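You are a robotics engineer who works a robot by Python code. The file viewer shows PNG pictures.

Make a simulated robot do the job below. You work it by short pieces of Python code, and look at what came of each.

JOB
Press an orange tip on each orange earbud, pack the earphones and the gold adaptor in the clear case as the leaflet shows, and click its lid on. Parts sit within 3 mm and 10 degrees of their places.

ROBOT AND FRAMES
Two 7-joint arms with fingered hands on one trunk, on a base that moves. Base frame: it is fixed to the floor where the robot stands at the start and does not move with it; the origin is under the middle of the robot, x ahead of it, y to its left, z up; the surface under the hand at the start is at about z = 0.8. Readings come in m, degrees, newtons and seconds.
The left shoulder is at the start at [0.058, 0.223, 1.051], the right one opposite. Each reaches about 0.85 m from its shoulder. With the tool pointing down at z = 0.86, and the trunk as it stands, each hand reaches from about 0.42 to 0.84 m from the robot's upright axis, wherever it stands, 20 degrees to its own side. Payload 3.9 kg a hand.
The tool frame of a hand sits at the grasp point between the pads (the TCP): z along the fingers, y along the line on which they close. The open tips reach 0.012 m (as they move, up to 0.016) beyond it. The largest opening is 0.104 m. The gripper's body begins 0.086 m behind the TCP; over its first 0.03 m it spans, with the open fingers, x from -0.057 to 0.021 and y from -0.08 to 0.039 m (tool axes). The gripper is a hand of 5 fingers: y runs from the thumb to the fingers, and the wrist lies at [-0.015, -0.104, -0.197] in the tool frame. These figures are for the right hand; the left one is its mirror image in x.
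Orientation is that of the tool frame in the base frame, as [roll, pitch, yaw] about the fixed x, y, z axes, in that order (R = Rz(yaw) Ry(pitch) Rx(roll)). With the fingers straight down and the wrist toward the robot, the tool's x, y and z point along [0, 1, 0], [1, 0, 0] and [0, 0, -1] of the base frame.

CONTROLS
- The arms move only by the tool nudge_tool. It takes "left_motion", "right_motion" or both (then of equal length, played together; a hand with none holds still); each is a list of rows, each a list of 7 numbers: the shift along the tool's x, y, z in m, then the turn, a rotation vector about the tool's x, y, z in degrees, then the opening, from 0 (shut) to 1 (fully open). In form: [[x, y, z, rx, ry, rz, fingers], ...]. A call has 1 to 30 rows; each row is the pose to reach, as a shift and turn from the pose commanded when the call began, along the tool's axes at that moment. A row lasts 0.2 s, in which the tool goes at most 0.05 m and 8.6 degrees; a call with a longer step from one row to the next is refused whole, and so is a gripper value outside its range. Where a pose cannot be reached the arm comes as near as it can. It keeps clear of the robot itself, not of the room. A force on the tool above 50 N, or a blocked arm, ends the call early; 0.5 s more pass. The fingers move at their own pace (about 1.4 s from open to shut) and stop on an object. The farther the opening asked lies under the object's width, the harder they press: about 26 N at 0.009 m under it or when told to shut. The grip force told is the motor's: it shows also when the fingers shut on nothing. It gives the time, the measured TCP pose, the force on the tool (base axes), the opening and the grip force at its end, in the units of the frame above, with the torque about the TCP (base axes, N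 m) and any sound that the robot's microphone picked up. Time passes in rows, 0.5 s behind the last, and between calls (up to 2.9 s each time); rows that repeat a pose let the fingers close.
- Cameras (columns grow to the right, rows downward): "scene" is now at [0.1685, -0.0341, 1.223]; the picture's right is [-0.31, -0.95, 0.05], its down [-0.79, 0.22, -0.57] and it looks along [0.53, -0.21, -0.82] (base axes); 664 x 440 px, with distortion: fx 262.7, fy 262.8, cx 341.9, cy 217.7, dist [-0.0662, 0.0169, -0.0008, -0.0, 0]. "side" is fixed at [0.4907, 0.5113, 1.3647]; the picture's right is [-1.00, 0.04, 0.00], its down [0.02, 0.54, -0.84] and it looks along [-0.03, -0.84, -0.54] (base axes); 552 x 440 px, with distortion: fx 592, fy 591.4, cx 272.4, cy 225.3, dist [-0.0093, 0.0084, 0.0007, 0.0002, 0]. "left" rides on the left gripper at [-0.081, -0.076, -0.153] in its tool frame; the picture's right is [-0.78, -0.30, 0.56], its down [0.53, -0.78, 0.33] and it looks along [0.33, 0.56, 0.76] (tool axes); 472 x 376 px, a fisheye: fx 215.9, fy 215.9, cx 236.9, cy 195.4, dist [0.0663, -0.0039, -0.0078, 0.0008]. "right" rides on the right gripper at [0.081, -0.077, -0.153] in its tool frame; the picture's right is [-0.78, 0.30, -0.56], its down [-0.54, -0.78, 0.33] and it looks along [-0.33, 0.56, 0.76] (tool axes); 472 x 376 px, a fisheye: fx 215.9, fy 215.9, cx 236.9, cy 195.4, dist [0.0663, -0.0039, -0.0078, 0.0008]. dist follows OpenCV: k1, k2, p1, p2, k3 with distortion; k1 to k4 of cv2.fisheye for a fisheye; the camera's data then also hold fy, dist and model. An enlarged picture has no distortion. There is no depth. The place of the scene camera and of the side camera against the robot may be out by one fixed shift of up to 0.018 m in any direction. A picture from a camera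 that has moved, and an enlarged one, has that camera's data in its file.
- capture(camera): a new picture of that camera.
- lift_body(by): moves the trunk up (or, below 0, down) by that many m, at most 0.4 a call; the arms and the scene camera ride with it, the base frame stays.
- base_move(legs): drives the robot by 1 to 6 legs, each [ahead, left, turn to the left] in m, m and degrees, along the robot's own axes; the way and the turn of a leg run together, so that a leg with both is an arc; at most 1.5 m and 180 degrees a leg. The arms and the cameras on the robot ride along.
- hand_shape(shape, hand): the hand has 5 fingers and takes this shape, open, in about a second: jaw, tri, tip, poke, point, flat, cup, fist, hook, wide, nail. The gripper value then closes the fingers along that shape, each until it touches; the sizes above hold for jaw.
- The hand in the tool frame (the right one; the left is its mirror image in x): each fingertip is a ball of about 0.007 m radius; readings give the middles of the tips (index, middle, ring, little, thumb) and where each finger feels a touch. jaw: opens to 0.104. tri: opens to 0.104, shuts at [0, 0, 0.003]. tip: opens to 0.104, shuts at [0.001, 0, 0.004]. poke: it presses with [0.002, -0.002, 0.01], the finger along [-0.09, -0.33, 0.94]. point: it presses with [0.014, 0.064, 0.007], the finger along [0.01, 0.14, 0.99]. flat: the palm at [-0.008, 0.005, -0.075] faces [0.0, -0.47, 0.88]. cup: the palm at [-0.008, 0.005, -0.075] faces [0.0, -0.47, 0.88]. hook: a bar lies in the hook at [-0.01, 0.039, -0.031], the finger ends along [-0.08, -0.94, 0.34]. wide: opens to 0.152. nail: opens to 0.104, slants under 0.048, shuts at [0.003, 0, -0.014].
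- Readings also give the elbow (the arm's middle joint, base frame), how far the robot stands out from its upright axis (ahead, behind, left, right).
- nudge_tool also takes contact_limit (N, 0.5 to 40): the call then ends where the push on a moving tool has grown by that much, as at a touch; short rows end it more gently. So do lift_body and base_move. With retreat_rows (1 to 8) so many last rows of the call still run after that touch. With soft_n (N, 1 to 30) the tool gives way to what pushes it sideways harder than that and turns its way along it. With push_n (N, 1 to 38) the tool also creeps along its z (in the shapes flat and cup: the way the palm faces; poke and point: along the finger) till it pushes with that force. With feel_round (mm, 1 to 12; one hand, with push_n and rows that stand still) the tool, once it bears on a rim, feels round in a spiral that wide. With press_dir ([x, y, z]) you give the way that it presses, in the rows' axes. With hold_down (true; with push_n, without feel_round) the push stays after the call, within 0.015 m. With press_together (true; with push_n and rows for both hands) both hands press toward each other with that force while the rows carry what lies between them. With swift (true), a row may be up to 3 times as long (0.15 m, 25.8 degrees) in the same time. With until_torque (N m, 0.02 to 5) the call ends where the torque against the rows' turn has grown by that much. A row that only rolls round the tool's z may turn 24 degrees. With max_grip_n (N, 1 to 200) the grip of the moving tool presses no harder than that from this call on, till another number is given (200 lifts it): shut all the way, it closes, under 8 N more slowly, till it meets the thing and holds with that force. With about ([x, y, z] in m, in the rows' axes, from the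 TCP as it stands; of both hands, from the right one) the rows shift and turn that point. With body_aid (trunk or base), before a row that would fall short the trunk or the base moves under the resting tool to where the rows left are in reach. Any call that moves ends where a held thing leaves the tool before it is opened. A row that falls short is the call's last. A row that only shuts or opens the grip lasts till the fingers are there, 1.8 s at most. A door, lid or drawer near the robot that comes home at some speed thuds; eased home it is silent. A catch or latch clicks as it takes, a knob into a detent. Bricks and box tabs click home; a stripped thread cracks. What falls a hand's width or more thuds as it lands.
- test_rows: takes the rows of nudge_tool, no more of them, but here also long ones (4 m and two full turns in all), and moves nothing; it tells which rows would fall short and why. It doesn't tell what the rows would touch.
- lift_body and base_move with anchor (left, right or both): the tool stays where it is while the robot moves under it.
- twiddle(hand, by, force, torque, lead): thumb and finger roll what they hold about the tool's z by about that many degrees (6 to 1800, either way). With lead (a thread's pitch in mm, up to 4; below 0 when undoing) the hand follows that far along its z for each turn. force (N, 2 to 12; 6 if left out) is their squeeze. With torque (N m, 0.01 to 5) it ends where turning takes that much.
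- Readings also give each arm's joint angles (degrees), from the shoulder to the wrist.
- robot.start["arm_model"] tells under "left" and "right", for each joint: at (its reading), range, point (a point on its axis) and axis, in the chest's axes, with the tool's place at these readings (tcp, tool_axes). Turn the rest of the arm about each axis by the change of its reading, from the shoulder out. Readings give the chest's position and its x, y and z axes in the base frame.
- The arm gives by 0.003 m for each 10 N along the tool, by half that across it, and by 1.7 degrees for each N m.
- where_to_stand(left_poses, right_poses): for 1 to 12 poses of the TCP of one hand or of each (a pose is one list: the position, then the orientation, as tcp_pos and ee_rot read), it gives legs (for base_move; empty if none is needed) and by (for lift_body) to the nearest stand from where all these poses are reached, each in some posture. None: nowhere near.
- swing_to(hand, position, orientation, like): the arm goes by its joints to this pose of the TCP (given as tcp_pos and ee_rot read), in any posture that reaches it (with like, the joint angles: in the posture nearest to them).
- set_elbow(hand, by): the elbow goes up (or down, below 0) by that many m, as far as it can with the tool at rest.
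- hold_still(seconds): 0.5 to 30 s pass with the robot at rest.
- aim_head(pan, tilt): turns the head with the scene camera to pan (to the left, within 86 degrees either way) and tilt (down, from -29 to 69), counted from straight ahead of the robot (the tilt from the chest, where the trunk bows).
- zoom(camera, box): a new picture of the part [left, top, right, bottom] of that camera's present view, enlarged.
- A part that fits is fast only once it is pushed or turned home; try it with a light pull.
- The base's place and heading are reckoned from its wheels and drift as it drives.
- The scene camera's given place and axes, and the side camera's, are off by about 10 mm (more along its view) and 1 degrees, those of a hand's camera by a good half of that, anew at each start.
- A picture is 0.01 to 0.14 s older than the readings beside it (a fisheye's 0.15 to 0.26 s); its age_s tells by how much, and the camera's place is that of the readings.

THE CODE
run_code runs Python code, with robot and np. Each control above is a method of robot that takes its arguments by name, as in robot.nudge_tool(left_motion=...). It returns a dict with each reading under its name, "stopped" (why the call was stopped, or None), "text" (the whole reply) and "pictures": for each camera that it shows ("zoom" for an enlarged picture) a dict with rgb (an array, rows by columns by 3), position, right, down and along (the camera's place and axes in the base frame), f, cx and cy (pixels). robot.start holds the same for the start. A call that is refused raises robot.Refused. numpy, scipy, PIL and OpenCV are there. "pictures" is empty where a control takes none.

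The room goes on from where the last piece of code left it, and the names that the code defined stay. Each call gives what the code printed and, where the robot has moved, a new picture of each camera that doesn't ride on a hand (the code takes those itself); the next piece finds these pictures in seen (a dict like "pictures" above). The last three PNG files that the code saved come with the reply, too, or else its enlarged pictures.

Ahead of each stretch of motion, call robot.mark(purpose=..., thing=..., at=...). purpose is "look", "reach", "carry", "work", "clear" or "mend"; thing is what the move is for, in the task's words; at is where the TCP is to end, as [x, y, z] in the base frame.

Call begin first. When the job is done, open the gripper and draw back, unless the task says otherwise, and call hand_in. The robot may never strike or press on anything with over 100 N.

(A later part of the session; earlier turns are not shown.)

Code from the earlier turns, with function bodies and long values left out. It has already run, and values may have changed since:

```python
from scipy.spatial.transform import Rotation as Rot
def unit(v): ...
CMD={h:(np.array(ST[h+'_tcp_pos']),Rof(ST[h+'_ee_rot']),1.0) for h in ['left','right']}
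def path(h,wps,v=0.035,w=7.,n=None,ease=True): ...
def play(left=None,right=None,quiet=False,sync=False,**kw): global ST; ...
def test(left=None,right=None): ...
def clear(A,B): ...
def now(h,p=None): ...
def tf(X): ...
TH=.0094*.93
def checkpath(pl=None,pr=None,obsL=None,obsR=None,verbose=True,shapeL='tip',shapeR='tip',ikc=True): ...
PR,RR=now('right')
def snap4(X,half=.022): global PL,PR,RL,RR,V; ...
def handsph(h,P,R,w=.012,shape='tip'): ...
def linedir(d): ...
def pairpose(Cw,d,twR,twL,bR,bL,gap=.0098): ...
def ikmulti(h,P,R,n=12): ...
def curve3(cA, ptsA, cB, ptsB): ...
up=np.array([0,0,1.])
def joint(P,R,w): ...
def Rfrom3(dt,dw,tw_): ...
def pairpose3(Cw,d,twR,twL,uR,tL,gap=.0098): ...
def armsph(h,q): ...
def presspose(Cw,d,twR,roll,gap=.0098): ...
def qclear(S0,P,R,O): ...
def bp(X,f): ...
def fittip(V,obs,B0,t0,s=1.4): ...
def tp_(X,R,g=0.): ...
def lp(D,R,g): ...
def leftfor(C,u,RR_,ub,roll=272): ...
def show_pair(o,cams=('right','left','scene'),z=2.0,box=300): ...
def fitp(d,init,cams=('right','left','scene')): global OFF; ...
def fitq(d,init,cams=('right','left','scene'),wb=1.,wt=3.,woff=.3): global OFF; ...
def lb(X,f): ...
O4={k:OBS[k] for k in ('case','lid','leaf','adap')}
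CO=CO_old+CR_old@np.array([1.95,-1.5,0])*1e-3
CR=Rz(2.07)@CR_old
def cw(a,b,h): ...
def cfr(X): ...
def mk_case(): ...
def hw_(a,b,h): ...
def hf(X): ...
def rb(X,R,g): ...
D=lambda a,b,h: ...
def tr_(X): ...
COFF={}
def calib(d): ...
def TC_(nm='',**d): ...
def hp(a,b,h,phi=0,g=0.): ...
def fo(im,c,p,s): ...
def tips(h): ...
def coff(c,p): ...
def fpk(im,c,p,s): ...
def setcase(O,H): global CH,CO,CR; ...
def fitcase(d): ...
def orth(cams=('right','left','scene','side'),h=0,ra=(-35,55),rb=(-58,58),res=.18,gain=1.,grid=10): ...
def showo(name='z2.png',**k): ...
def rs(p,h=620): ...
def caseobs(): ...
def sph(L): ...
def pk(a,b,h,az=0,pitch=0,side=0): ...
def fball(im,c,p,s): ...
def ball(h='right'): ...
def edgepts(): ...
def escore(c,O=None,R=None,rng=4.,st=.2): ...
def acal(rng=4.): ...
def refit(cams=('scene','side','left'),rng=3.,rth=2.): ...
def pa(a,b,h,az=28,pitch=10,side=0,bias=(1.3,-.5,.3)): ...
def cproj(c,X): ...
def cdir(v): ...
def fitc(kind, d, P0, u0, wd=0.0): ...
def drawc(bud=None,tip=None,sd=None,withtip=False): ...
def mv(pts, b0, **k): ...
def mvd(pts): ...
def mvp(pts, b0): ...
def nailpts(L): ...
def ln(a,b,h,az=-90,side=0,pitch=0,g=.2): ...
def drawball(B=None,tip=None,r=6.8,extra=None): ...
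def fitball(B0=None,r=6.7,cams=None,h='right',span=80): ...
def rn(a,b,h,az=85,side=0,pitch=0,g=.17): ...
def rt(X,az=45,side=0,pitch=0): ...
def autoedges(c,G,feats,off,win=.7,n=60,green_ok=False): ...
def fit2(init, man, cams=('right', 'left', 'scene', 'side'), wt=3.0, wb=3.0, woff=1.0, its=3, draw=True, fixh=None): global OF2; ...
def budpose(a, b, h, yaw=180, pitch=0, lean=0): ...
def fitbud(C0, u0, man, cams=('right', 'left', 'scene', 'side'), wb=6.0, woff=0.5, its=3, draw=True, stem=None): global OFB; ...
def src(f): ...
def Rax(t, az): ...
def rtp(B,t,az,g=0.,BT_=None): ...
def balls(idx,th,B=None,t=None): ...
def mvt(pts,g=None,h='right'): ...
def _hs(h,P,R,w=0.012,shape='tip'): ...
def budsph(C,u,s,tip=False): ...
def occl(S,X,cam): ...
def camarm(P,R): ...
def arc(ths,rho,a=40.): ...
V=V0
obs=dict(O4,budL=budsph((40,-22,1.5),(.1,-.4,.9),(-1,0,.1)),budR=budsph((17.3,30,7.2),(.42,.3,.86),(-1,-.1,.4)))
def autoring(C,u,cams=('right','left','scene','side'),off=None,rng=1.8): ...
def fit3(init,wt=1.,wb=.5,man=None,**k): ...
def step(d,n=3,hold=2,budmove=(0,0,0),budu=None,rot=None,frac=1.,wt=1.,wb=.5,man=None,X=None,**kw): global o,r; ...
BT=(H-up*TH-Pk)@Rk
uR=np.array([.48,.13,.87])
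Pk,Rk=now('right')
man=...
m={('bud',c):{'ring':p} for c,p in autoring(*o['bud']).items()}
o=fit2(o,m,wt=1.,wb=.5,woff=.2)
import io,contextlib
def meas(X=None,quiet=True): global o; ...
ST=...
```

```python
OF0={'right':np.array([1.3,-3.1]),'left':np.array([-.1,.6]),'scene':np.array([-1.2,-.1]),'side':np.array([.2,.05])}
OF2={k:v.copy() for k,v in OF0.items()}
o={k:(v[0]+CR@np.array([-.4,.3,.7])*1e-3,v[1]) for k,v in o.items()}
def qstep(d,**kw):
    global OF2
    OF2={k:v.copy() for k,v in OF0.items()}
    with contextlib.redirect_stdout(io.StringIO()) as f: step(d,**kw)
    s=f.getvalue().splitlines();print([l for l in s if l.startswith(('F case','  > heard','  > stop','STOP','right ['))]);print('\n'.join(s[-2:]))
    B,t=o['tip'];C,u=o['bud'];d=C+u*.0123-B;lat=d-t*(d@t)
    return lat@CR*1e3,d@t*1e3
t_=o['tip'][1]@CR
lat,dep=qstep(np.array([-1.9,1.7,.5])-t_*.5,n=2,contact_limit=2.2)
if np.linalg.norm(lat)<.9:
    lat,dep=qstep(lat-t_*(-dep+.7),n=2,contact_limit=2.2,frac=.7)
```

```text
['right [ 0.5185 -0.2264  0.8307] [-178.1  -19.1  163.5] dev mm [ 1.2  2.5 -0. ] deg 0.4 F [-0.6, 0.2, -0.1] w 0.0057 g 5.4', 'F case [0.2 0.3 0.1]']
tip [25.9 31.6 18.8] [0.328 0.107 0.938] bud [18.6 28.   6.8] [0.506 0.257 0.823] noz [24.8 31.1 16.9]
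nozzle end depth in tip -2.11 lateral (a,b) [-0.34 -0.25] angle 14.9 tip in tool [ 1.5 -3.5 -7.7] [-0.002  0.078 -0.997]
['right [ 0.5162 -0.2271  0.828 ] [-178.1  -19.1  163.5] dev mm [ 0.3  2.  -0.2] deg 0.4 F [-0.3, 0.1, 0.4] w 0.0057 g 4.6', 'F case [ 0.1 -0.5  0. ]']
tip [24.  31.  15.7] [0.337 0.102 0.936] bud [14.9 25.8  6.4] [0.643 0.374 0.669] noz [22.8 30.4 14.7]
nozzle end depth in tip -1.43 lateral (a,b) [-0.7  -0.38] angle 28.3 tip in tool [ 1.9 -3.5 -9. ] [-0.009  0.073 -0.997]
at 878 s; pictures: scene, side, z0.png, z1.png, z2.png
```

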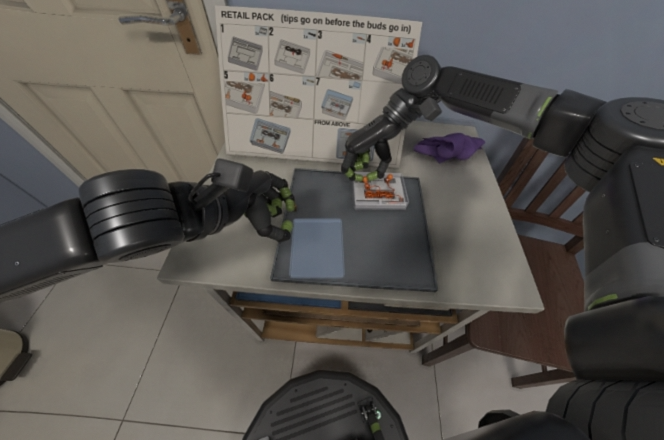

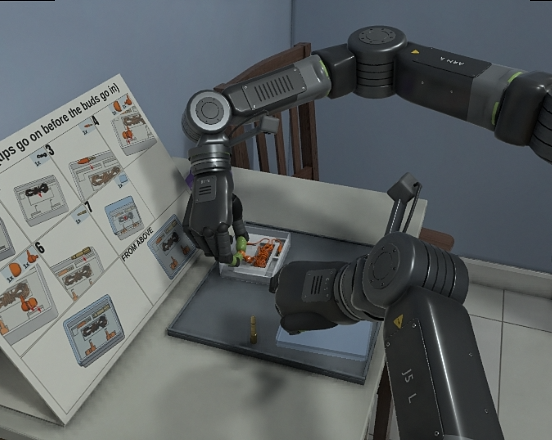

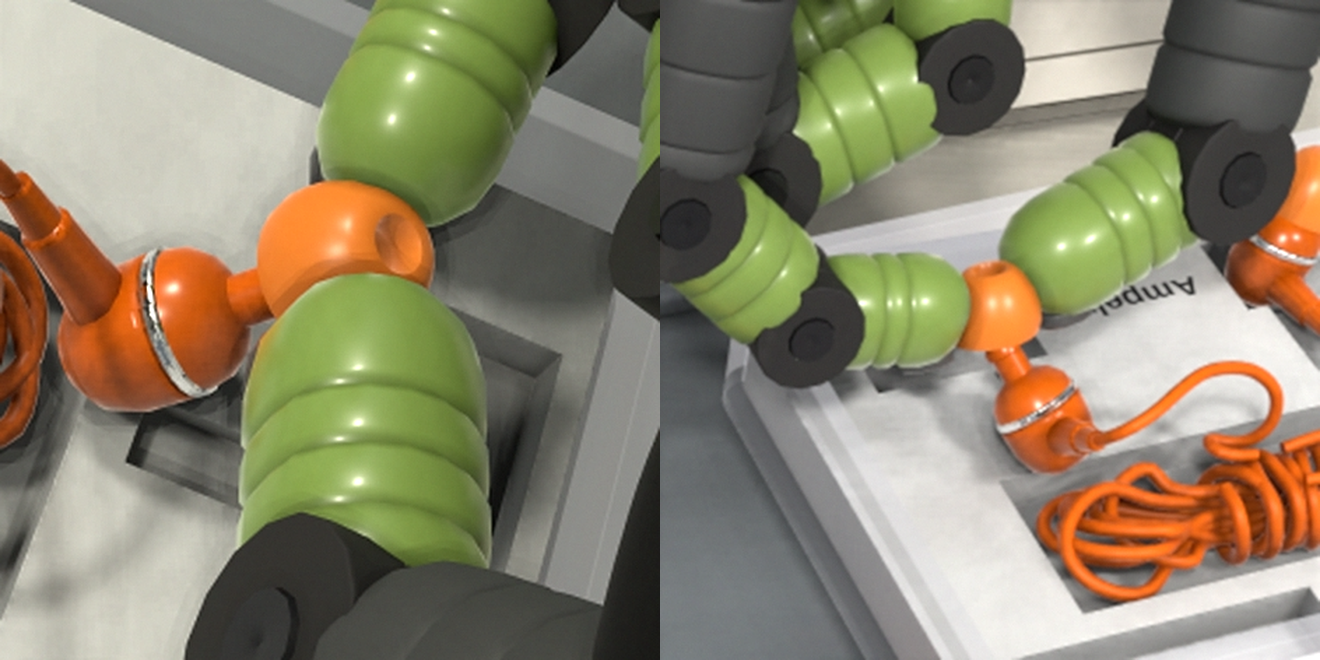

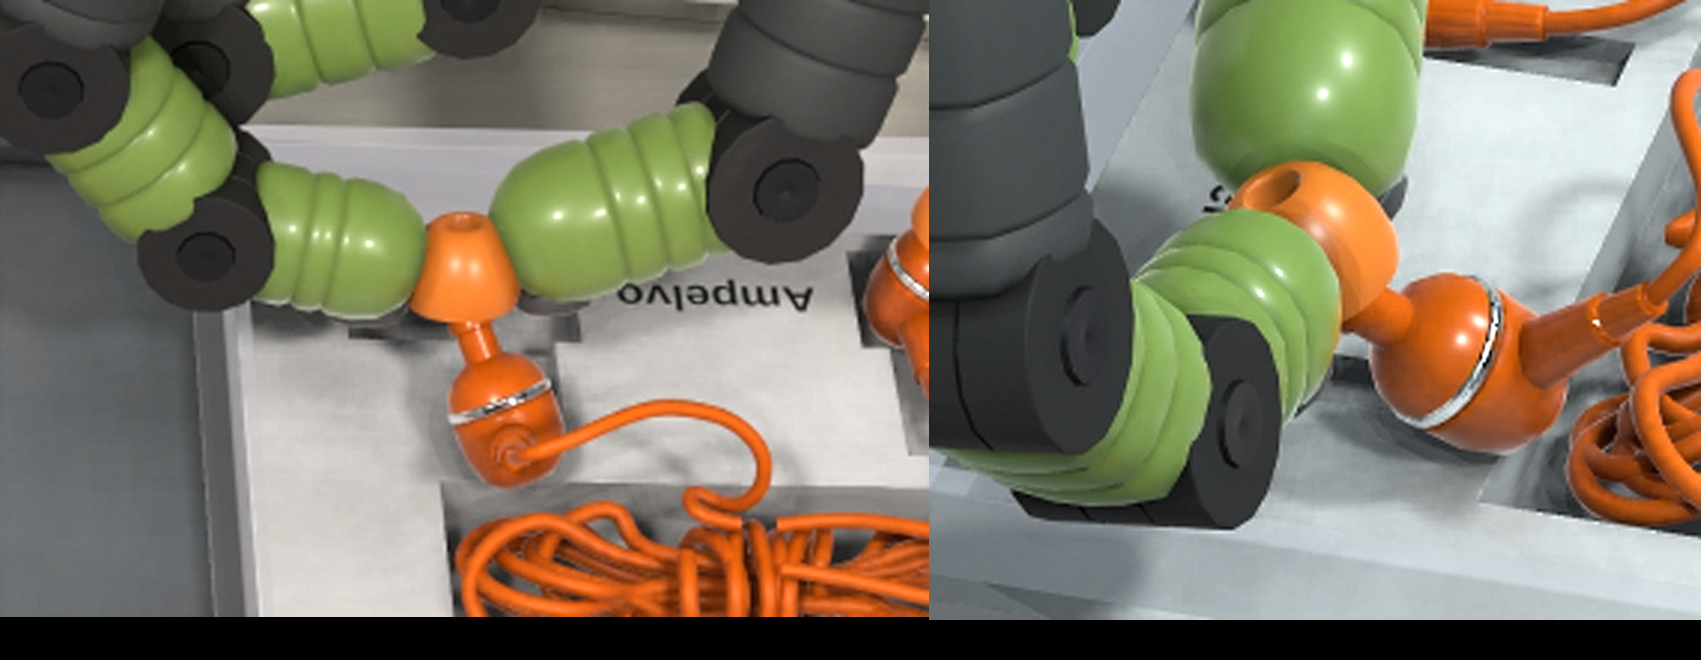

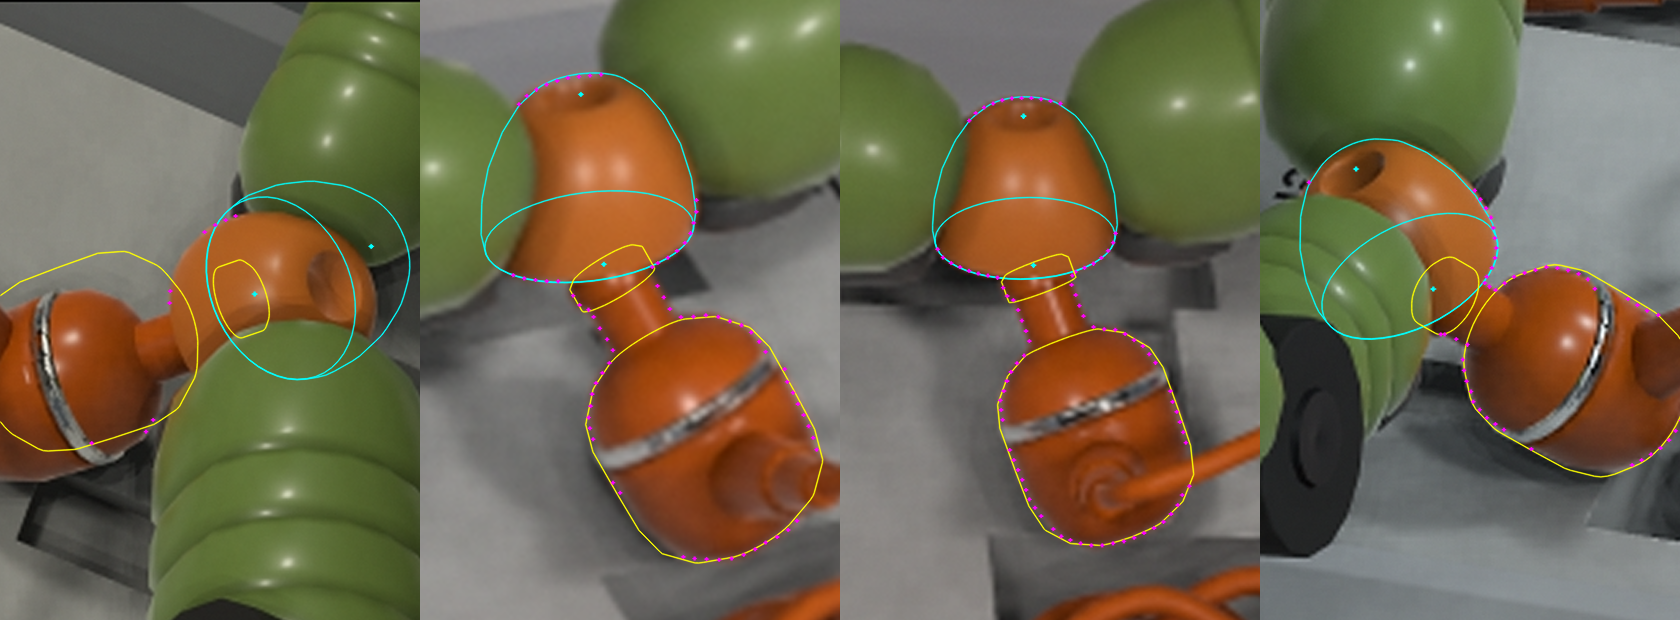

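```python
robot.mark(purpose='mend',thing='right earbud that skidded',at=(CMD['right'][0]+CR@np.array([4,0,10])*1e-3).round(4).tolist())
pr=path('right',mvd([(1.3,0,1.5),(2.4,-.3,3.0),(3.2,-.6,4.5),(4,-1,10)]),n=8,ease=False)
r=play(right=pr+[pr[-1]]*3)
snap4(cw(18,26,10),.024)
```

```text
right [ 0.5197 -0.2294  0.8364] [-178.1  -19.2  163.6] dev mm [ 0.2  1.7 -1.8] deg 0.3 F [-0.7, -0.7, -0.2] w 0.0057 g 5.2
    q [ 105   49 -103   76  135  -73  -51] idx [0.0048, 0.0094, -0.0127] th [0.0027, -0.0121, -0.0148]
  > left_mean force: [-0.1, 0.15, 0.17]
  > right_mean force: [0.18, -0.09, 0.14]
  > right_touch: [[0.0029, 0.004, -0.0095], -, -, -, [0.0033, -0.0072, -0.0124]]
  > right joints allow a turn about the tool's z of: [210.0, -60.0]
[('right', 660), ('left', 660), ('scene', 929), ('side', 772)]
at 880 s; pictures: scene, side, z0.png, z1.png
```

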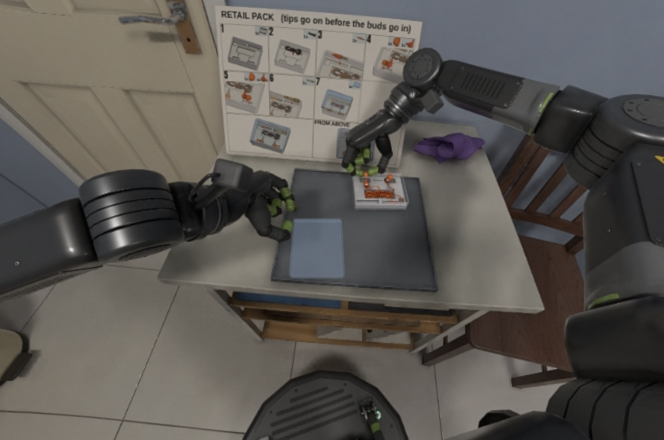

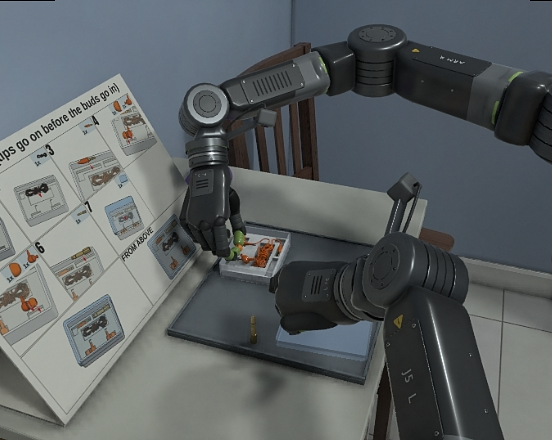

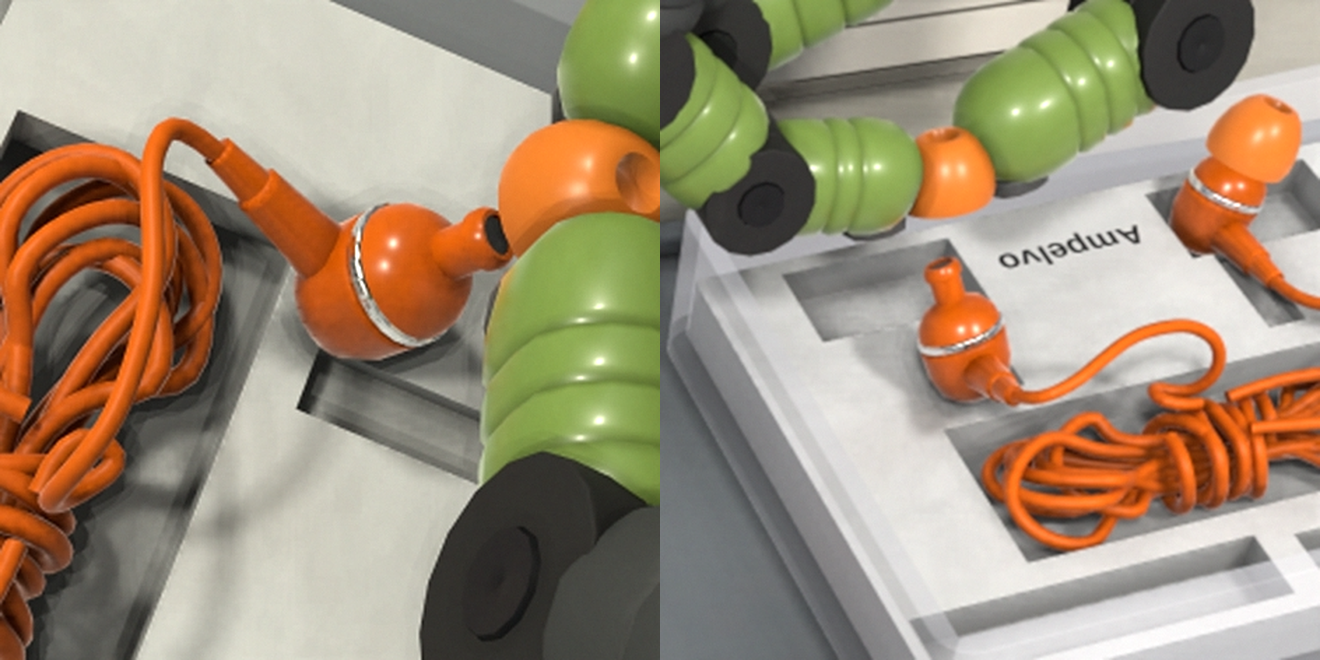

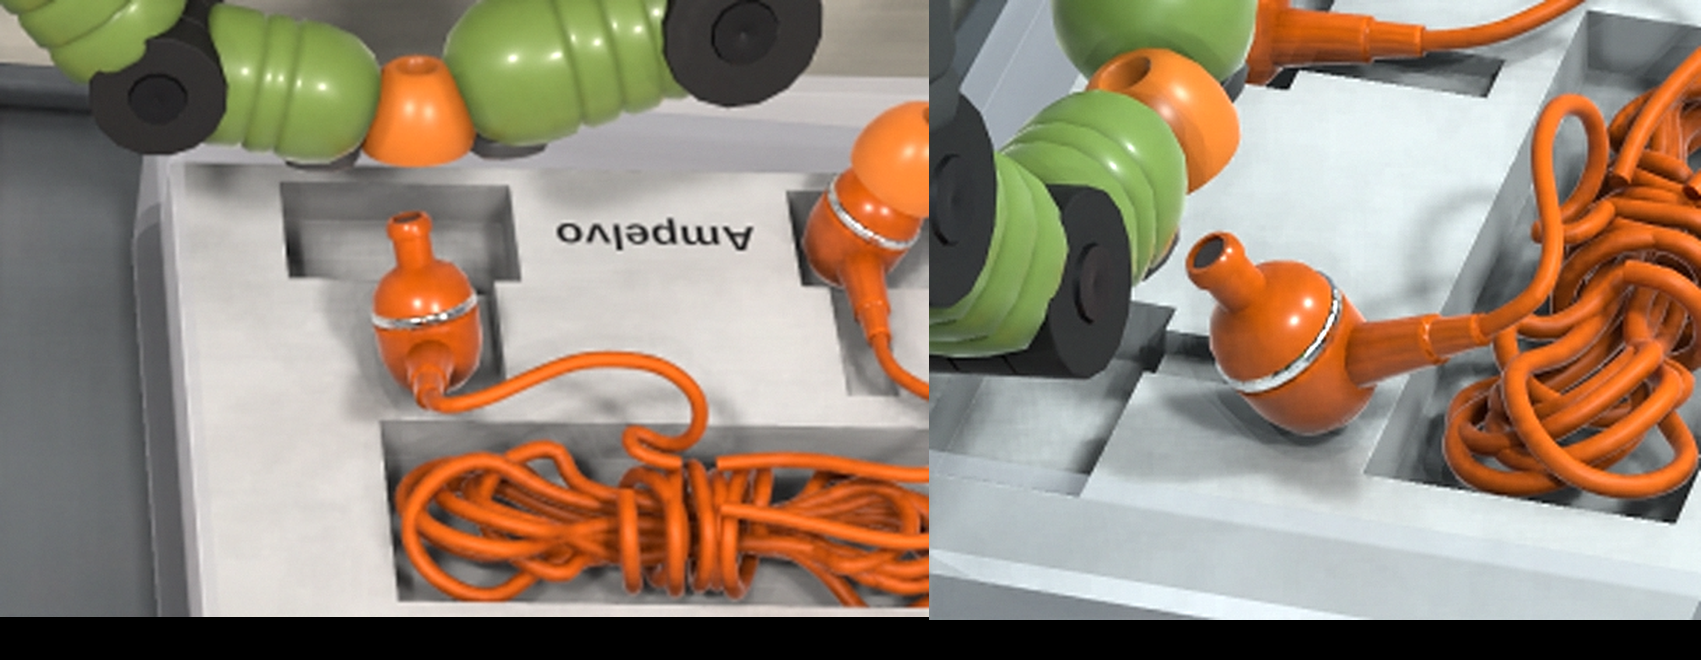

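```python
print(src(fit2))
OF2={k:v.copy() for k,v in OF0.items()}
Pk,Rk=now('right')
N=TC_('noz',right=(497,232),left=(940,263),scene=(408,215),side=(1210,250))
H=TC_('hole',right=(640,183),left=(939,135),scene=(413,66),side=(1128,72))
```

```text
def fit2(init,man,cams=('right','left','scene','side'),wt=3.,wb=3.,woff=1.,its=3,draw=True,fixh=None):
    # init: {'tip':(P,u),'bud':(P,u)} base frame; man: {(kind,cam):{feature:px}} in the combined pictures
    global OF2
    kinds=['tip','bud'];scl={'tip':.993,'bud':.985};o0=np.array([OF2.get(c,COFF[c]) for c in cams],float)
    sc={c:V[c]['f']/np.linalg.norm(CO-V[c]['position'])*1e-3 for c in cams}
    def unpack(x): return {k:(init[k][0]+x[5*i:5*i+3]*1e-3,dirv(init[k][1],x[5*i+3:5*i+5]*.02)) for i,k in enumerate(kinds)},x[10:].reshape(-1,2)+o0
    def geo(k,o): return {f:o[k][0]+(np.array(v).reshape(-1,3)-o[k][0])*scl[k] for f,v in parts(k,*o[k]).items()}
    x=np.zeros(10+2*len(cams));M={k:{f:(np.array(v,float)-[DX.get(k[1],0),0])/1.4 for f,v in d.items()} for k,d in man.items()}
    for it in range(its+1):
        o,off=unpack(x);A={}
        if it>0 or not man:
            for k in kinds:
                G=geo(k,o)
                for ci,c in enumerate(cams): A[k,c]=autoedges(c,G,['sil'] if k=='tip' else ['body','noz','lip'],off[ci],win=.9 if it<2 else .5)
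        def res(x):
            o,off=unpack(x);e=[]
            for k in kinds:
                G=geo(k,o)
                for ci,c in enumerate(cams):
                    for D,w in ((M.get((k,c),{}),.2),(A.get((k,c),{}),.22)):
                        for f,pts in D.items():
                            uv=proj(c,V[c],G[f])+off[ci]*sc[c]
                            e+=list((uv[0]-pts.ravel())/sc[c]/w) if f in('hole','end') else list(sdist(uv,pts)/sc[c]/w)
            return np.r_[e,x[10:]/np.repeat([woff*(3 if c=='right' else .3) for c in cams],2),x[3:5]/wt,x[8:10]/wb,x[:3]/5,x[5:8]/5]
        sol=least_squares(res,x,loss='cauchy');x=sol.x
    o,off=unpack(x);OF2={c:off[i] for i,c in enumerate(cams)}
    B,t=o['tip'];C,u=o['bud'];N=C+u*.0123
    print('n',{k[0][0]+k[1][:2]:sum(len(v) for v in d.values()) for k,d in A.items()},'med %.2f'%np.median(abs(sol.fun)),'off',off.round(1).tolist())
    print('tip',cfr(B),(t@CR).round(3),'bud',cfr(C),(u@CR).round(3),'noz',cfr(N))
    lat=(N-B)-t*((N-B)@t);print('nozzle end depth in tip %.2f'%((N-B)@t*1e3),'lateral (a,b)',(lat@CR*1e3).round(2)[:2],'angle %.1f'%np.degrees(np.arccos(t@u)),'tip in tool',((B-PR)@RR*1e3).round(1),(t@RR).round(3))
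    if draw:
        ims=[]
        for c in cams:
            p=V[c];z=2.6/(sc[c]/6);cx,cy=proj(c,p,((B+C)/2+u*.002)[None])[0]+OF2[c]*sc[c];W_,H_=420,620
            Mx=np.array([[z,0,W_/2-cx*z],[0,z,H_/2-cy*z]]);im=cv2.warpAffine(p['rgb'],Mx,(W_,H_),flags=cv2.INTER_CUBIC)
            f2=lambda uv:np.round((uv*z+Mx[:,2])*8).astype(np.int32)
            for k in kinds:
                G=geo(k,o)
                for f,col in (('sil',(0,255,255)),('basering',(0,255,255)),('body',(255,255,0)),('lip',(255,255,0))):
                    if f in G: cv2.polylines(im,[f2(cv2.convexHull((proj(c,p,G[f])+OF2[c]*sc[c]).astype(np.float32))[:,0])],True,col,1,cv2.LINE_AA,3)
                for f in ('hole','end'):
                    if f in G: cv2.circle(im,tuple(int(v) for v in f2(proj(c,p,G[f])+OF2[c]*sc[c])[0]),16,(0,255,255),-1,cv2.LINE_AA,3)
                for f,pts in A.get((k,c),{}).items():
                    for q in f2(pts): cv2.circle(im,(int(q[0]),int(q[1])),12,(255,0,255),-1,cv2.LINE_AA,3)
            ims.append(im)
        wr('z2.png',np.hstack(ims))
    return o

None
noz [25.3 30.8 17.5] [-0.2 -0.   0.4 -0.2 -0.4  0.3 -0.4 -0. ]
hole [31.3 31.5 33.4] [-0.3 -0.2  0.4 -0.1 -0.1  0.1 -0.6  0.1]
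at 880 s; pictures: none, as the robot has not moved
```

```python
t0=RR@np.array([0,.07,-.997]);u0=cdir((.49,.22,.84))
with contextlib.redirect_stdout(io.StringIO()):
    OF2['right']=COFF['right'].copy()
    o=fit3({'tip':(H-t0*TH,t0),'bud':(N-u0*.0123,u0)});o=fit3(o)
def setapp():
    global BAPP,BTL,TTL
    p=V['right'];B=o['tip'][0];BAPP=(B+(OF2['right'][0]*np.array(p['right'])+OF2['right'][1]*np.array(p['down']))*1e-3-PR)@RR
    BTL=(B-PR)@RR;TTL=o['tip'][1]@RR
setapp()
def trk(cands,show=True):
    # cands: list of (C,u) in case frame
    global o,OF2
    best=None
    for C,u in cands:
        OF2={k:v.copy() for k,v in OF0.items()}
        with contextlib.redirect_stdout(io.StringIO()) as f:
            i0={'tip':(PR+RR@BTL,RR@TTL),'bud':(cw(*C),cdir(u))}
            o_=fit2(i0,{},cams=('left','scene','side'),wt=.5,wb=3.,woff=.2,its=3,draw=False)
            o_=fit2(o_,{},cams=('left','scene','side'),wt=.5,wb=3.,woff=.2,its=2,draw=False)
        l=[x for x in f.getvalue().splitlines() if x.startswith('n ')][-1];n=sum(eval(l[2:l.index('}')+1]).values())
        if best is None or n>best[0]: best=(n,o_)
    o_=best[1];OF2={k:v.copy() for k,v in OF0.items()};p=V['right'];d=(PR+RR@BAPP-o_['tip'][0])*1e3
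    v=unit(o_['tip'][0]-p['position']);d=d-v*(d@v)
    OF2['right']=np.array([d@np.array(p['right']),d@np.array(p['down'])])
    with contextlib.redirect_stdout(io.StringIO()) as f: o=fit3(o_,wb=1.5)
    if show: print('\n'.join(f.getvalue().splitlines()[-3:]))
    B,t=o['tip'];C,u=o['bud'];d=C+u*.0123-B;lat=d-t*(d@t);print('back sphere',cfr(C-u*.0011))
    return lat@CR*1e3,d@t*1e3
def go(pts,rot=None,n=3,hold=2,**kw):
    # offsets (case mm) of the tip base, optional turn about it
    global r
    P0,R0c,g=CMD['right'];R1=R0c if rot is None else Rot.from_rotvec(CR@np.radians(rot)).as_matrix()@R0c
    w=[]
    for i,d in enumerate(pts):
        Ri=R0c if rot is None else Rot.from_rotvec(CR@np.radians(rot)*(i+1)/len(pts)).as_matrix()@R0c
        w.append((P0+R0c@BTL+CR@np.array(d,float)*1e-3-Ri@BTL,Ri,g))
    pl=path('right',w,n=n,ease=False)
    with contextlib.redirect_stdout(io.StringIO()) as f: r=play(right=pl+[pl[-1]]*hold,**kw)
    print([l for l in f.getvalue().splitlines() if l.startswith(('right [','  > heard')) or 'stop' in l.lower()],'F case',(np.array(ST.get('right_mean force',ST['right_wrist_force']))@CR).round(1))
    with contextlib.redirect_stdout(io.StringIO()): snap4(cw(*(cfr(o['tip'][0])+np.array(pts[-1])-[2,0,5])),.02)
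trk([(cfr(o['bud'][0]),o['bud'][1]@CR)]);print(BTL,BAPP)
```

```text
n {'tri': 23, 'tle': 29, 'tsc': 33, 'tsi': 17, 'bri': 56, 'ble': 62, 'bsc': 67, 'bsi': 56} med 0.36 off [[0.3, -9.5], [-0.1, 0.6], [-3.1, -0.2], [3.9, -1.5]]
tip [32.6 27.4 21.2] [0.324 0.098 0.941] bud [24.1 24.3  2. ] [0.483 0.251 0.838] noz [30.  27.4 12.3]
nozzle end depth in tip -9.15 lateral (a,b) [0.39 0.93] angle 14.0 tip in tool [-1.8 -7.5 -4.8] [ 0.003  0.067 -0.998]
back sphere [23.5 24.   1.1]
[ 0.0004 -0.0053 -0.006 ] [ 0.0031 -0.0003 -0.0084]
at 880 s; pictures: z2.png
```

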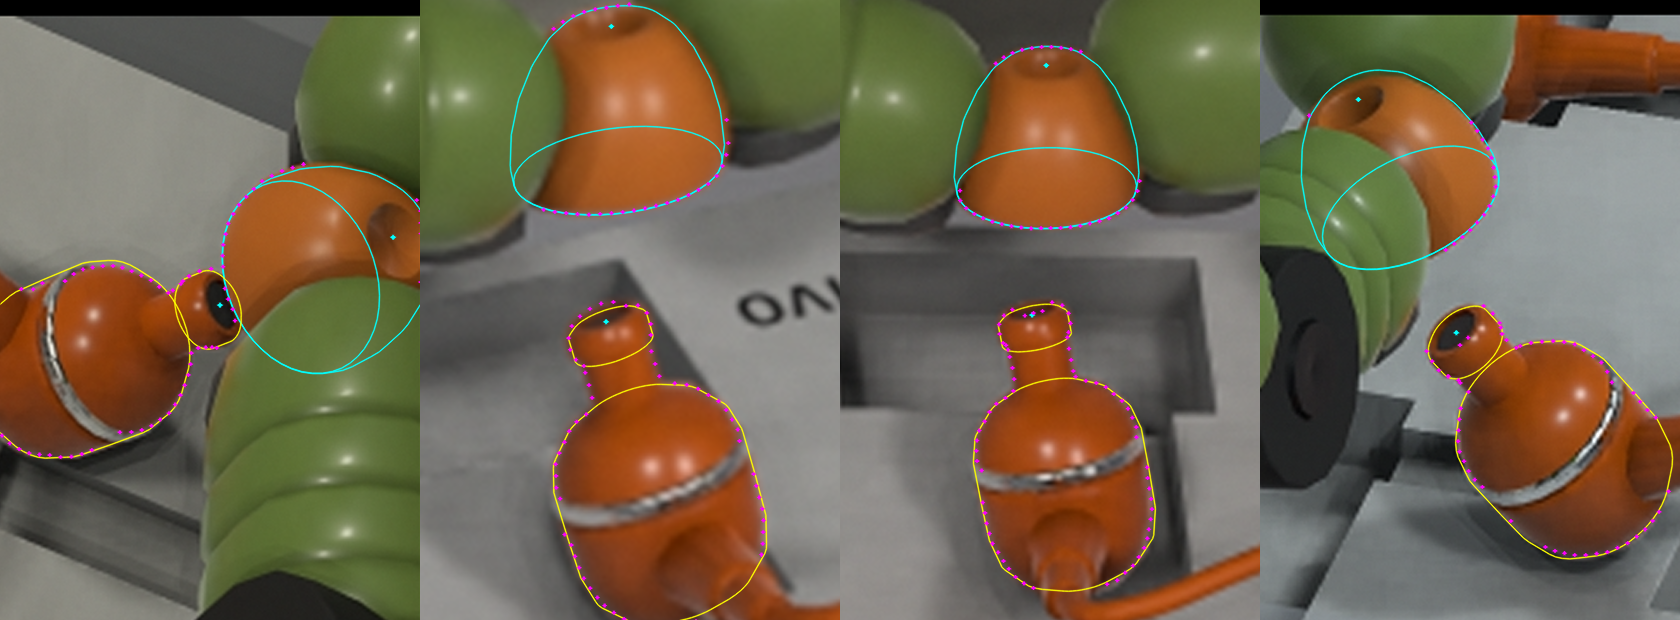

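```python
import inspect
s=inspect.getsource(fit2)
s=s.replace("x[10:].reshape(-1,2)+o0","x[10:].reshape(-1,2)*np.array([[1.] if c=='right' else [FREE] for c in cams])+o0")
FREE=0.
exec(s)
OF2={k:v.copy() for k,v in OF0.items()};OF2['right']=COFF['right'].copy()
with contextlib.redirect_stdout(io.StringIO()):
    o=fit3({'tip':(H-t0*TH,t0),'bud':(N-u0*.0123,u0)});o=fit3(o)
setapp()
trk([(cfr(o['bud'][0]),o['bud'][1]@CR)]);print(BTL,BAPP)
```

```text
n {'tri': 20, 'tle': 29, 'tsc': 33, 'tsi': 16, 'bri': 57, 'ble': 61, 'bsc': 67, 'bsi': 54} med 0.48 off [[2.6, -3.2], [-0.1, 0.6], [-1.2, -0.1], [0.2, 0.0]]
tip [27.9 30.3 25.6] [0.343 0.119 0.932] bud [19.2 27.6  7.1] [0.498 0.244 0.832] noz [25.3 30.6 17.3]
nozzle end depth in tip -8.60 lateral (a,b) [0.33 1.3 ] angle 12.8 tip in tool [ 4.1 -4.7 -7.6] [-0.018  0.088 -0.996]
back sphere [18.6 27.3  6.2]
[ 0.0041 -0.0047 -0.0076] [ 0.0037 -0.0015 -0.0101]
at 880 s; pictures: z2.png
```

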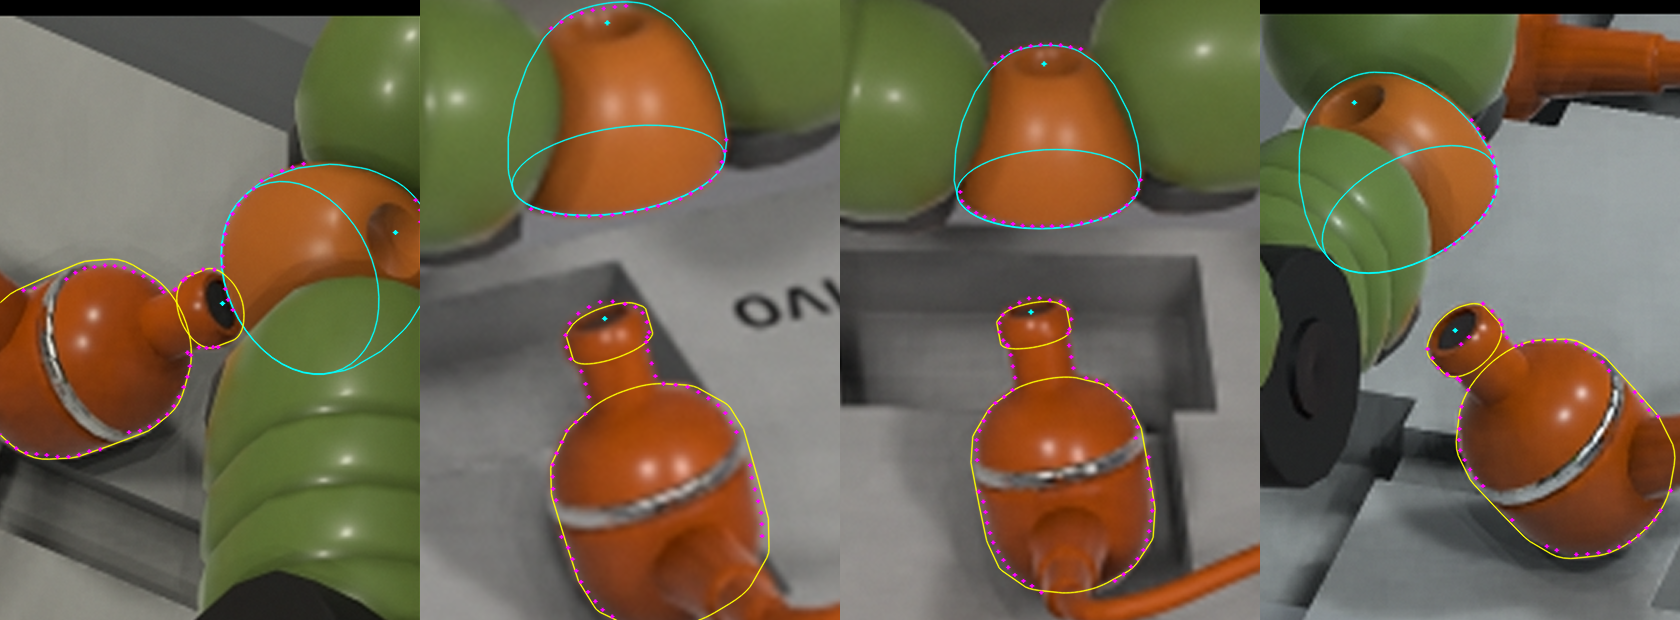

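```python
robot.mark(purpose='work',thing='right earbud, led by its nozzle into the channel for the press',at=(CMD['right'][0]+CR@np.array([1.5,-8,-9.4])*1e-3).round(4).tolist())
go([(-2.2,.4,-5.5),(-2.9,.4,-7.6),(-1.3,0,-8.5),(.3,-1.2,-9.2),(1.,-3.5,-9.4)],n=7,contact_limit=2.2)
trk([((19.5,25,6.6),(.66,.2,.72)),((19,27,6.6),(.68,0,.72)),((19.2,27.6,7),(.6,.2,.78)),((18,26,6.6),(.72,.1,.68))])
```

```text
['right [ 0.5203 -0.2347  0.8283] [-178.1  -19.2  163.6] dev mm [ 0.8  0.1 -0.5] deg 0.3 F [-0.2, 0.7, -0.2] w 0.0055 g 5.5'] F case [ 0.1 -0.   0. ]
n {'tri': 7, 'tle': 30, 'tsc': 33, 'tsi': 16, 'bri': 63, 'ble': 38, 'bsc': 65, 'bsi': 57} med 0.46 off [[0.2, -2.3], [-0.1, 0.6], [-1.2, -0.1], [0.2, 0.0]]
tip [29.5 26.6 16.4] [0.379 0.126 0.917] bud [16.1 24.4  6.8] [0.579 0.42  0.699] noz [23.2 29.6 15.4]
nozzle end depth in tip -2.95 lateral (a,b) [-5.17  3.43] angle 24.1 tip in tool [ 3.5 -3.8 -8. ] [-0.056  0.096 -0.994]
back sphere [15.5 24.   6. ]
at 882 s; pictures: scene, side, z0.png, z1.png, z2.png
```

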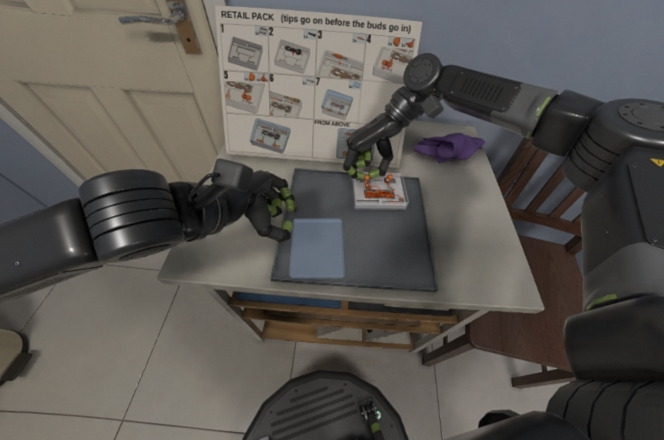

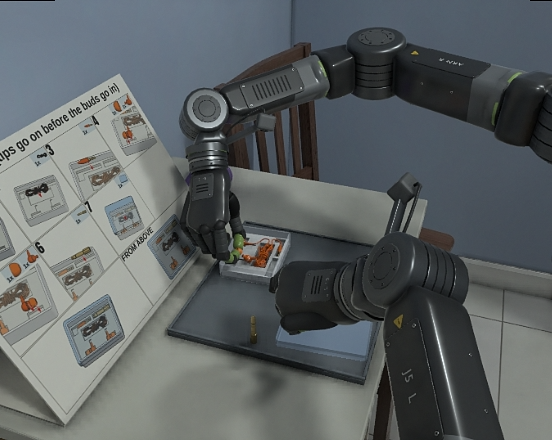

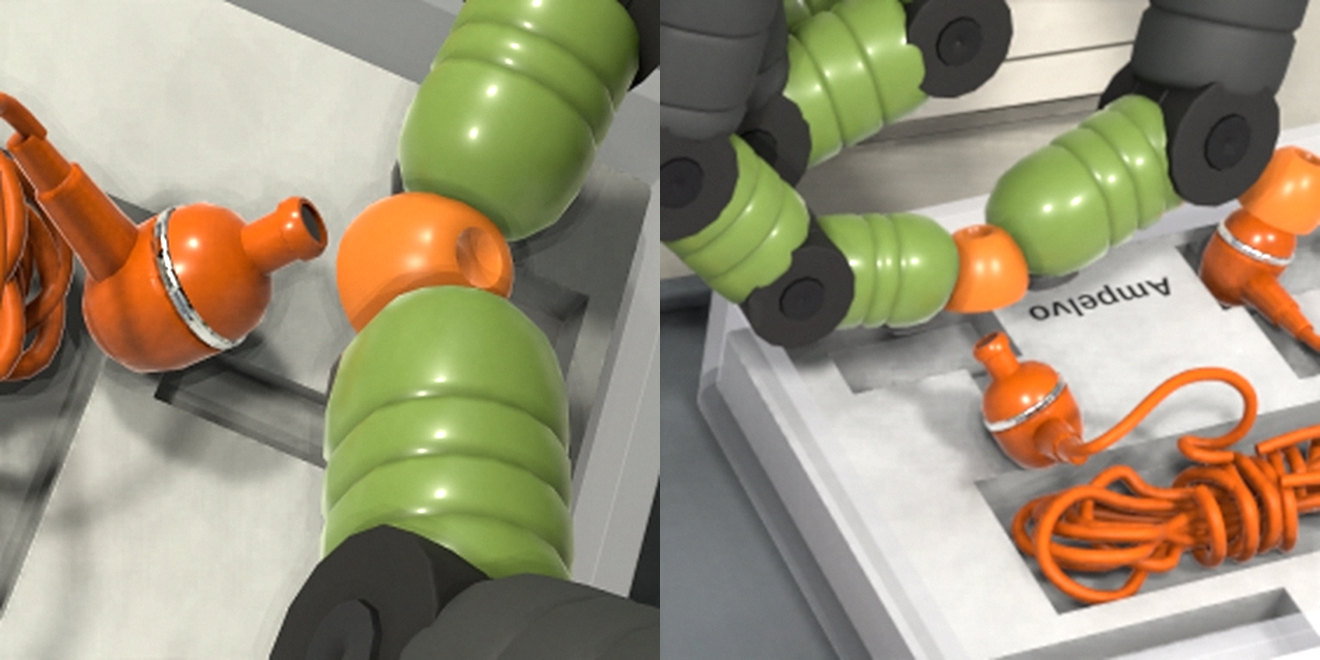

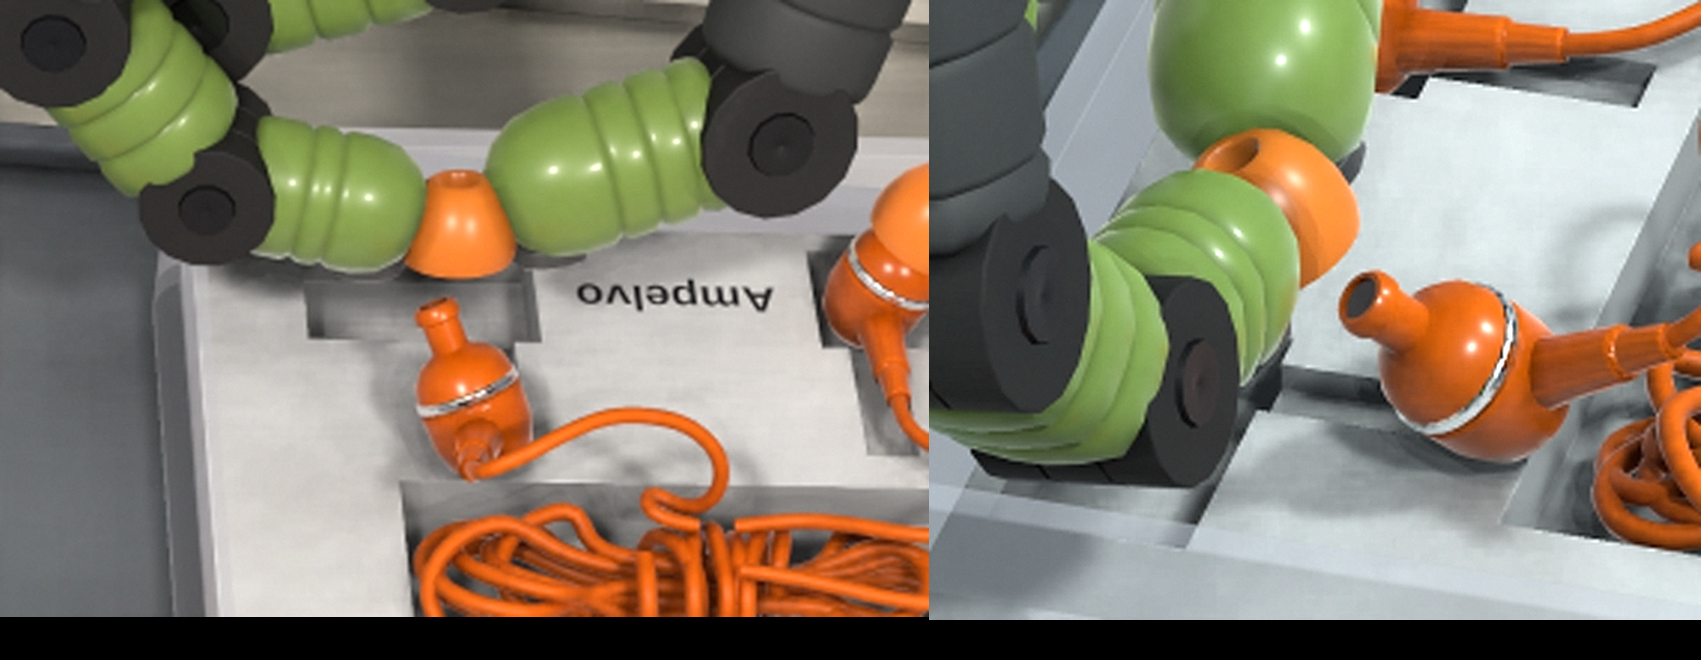

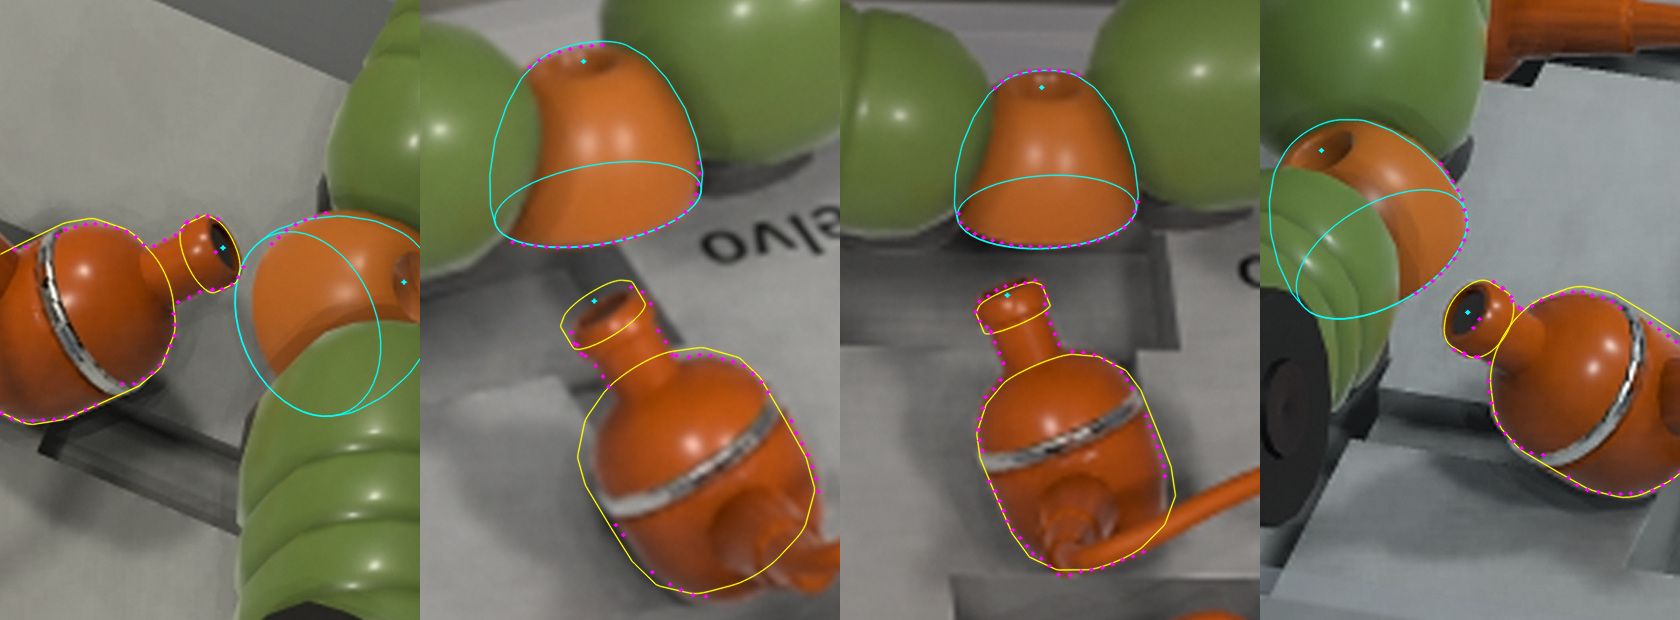

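```python
print(CO,(0.8084-CO[2])*1e3,tf(cw(0,100,0)),cfr(now('left')[0]),cfr(V['left']['position']))
BT=BTL.copy()*0+np.array([.003,-.004,-.0078])
for tb in (0,-.09,-.14,-.2):
    print(tb,[[round(float(clear(handsph('right',*rtp((a,21.6,7.6),(ta,tb,1),az)[:2],.007,'nail'),O4['case'])[0]),1) for az in (80,85,90,95,100)] for a,ta in ((39.5,0),(40.5,.15))])
ht=(0.8084-CO[2])*1e3
for spot in ((0,100),(10,102),(-5,98)):
    P,R,g=rtp((*spot,ht),(0,-.08,1),90);S=handsph('right',P,R,.02,'nail');SL=handsph('left',*now('left'),.022,'nail')
    print(spot,{k:round(float(clear(S,x)[0]),1) for k,x in obs.items()})
    pr=path('right',mvd([(2,0,8),(2,5,18)])+[rtp((15,70,32),(.15,-.04,1),90),rtp((*spot,10),(0,-.08,1),90),rtp((*spot,ht+2),(0,-.08,1),90)],v=.014,w=6)
    checkpath(None,pr,None,dict(obs),shapeL='nail',shapeR='nail');test(right=pr)
snap4(cw(0,90,-10),.09)
```

```text
[ 0.4823 -0.2549  0.8202] -11.822935738921903 [40.3  1.8  6.2] [-116.5  168.1   64.9] [-193.3  188.5  236.8]
0 [[-2.4, -2.6, -2.6, -2.6, -2.6], [-3.4, -3.2, -2.9, -2.5, -2.5]]
-0.09 [[0.4, 0.3, 0.3, -0.7, -2.1], [-1.4, -0.4, -1.2, -2.9, -4.1]]
-0.14 [[1.3, 1.9, 0.1, -1.9, -3.3], [-0.8, 0.1, -2.1, -4.0, -5.3]]
-0.2 [[1.7, 1.6, -0.8, -3.0, -4.8], [-0.5, -0.4, -2.8, -5.1, -6.9]]
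(0, 100) {'case': -4.3, 'lid': 59.4, 'leaf': 59.9, 'adap': 30.1, 'budL': 46.6, 'budR': 46.6}
10 rows {'r-case': (2.5, 9), 'r-lid': (59.8, 9), 'r-leaf': (28.8, 0), 'r-adap': (34.7, 9), 'r-budL': (32.5, 0), 'r-budR': (31.7, 0), 'r-low': (0.5, 9), 'r-ikerr': (-0.0, 9), 'r-margin': (32.0, 1), 'r-tab': (93.0, 9), 'hands': (65.2, 7)} {'left': [82, 33, -73, 127, 51, -65, 90], 'right': [72, 51, -62, 98, 97, -63, -35]}
every row is in reach
right fingertips at the last pose, as now bent (base frame): [[0.512, -0.146, 0.816], [0.52, -0.163, 0.858], [0.535, -0.171, 0.864], [0.545, -0.175, 0.87], [0.509, -0.166, 0.816]]
(10, 102) {'case': -2.7, 'lid': 69.3, 'leaf': 51.5, 'adap': 37.0, 'budL': 49.5, 'budR': 49.6}
10 rows {'r-case': (4.2, 9), 'r-lid': (69.7, 9), 'r-leaf': (28.8, 0), 'r-adap': (40.7, 9), 'r-budL': (32.4, 0), 'r-budR': (31.6, 0), 'r-low': (0.5, 9), 'r-ikerr': (-0.0, 9), 'r-margin': (32.0, 1), 'r-tab': (92.0, 9), 'hands': (71.3, 7)} {'left': [82, 33, -73, 127, 51, -65, 90], 'right': [73, 49, -62, 96, 97, -64, -37]}
every row is in reach
right fingertips at the last pose, as now bent (base frame): [[0.522, -0.147, 0.816], [0.53, -0.164, 0.858], [0.545, -0.172, 0.864], [0.556, -0.176, 0.87], [0.519, -0.167, 0.816]]
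(-5, 98) {'case': -6.0, 'lid': 54.6, 'leaf': 64.2, 'adap': 28.0, 'budL': 44.7, 'budR': 44.4}
11 rows {'r-case': (0.5, 10), 'r-lid': (55.0, 10), 'r-leaf': (28.3, 0), 'r-adap': (33.0, 10), 'r-budL': (31.7, 0), 'r-budR': (30.9, 0), 'r-low': (0.5, 10), 'r-ikerr': (-0.0, 10), 'r-margin': (31.5, 1), 'r-tab': (93.0, 10), 'hands': (62.7, 8)} {'left': [82, 33, -73, 127, 51, -65, 90], 'right': [72, 51, -62, 100, 96, -63, -35]}
every row is in reach
right fingertips at the last pose, as now bent (base frame): [[0.507, -0.147, 0.816], [0.514, -0.164, 0.858], [0.53, -0.172, 0.864], [0.54, -0.176, 0.87], [0.503, -0.167, 0.816]]
[('right', 660), ('left', 660), ('scene', 929), ('side', 772)]
at 882 s; pictures: scene, side, z0.png, z1.png
```

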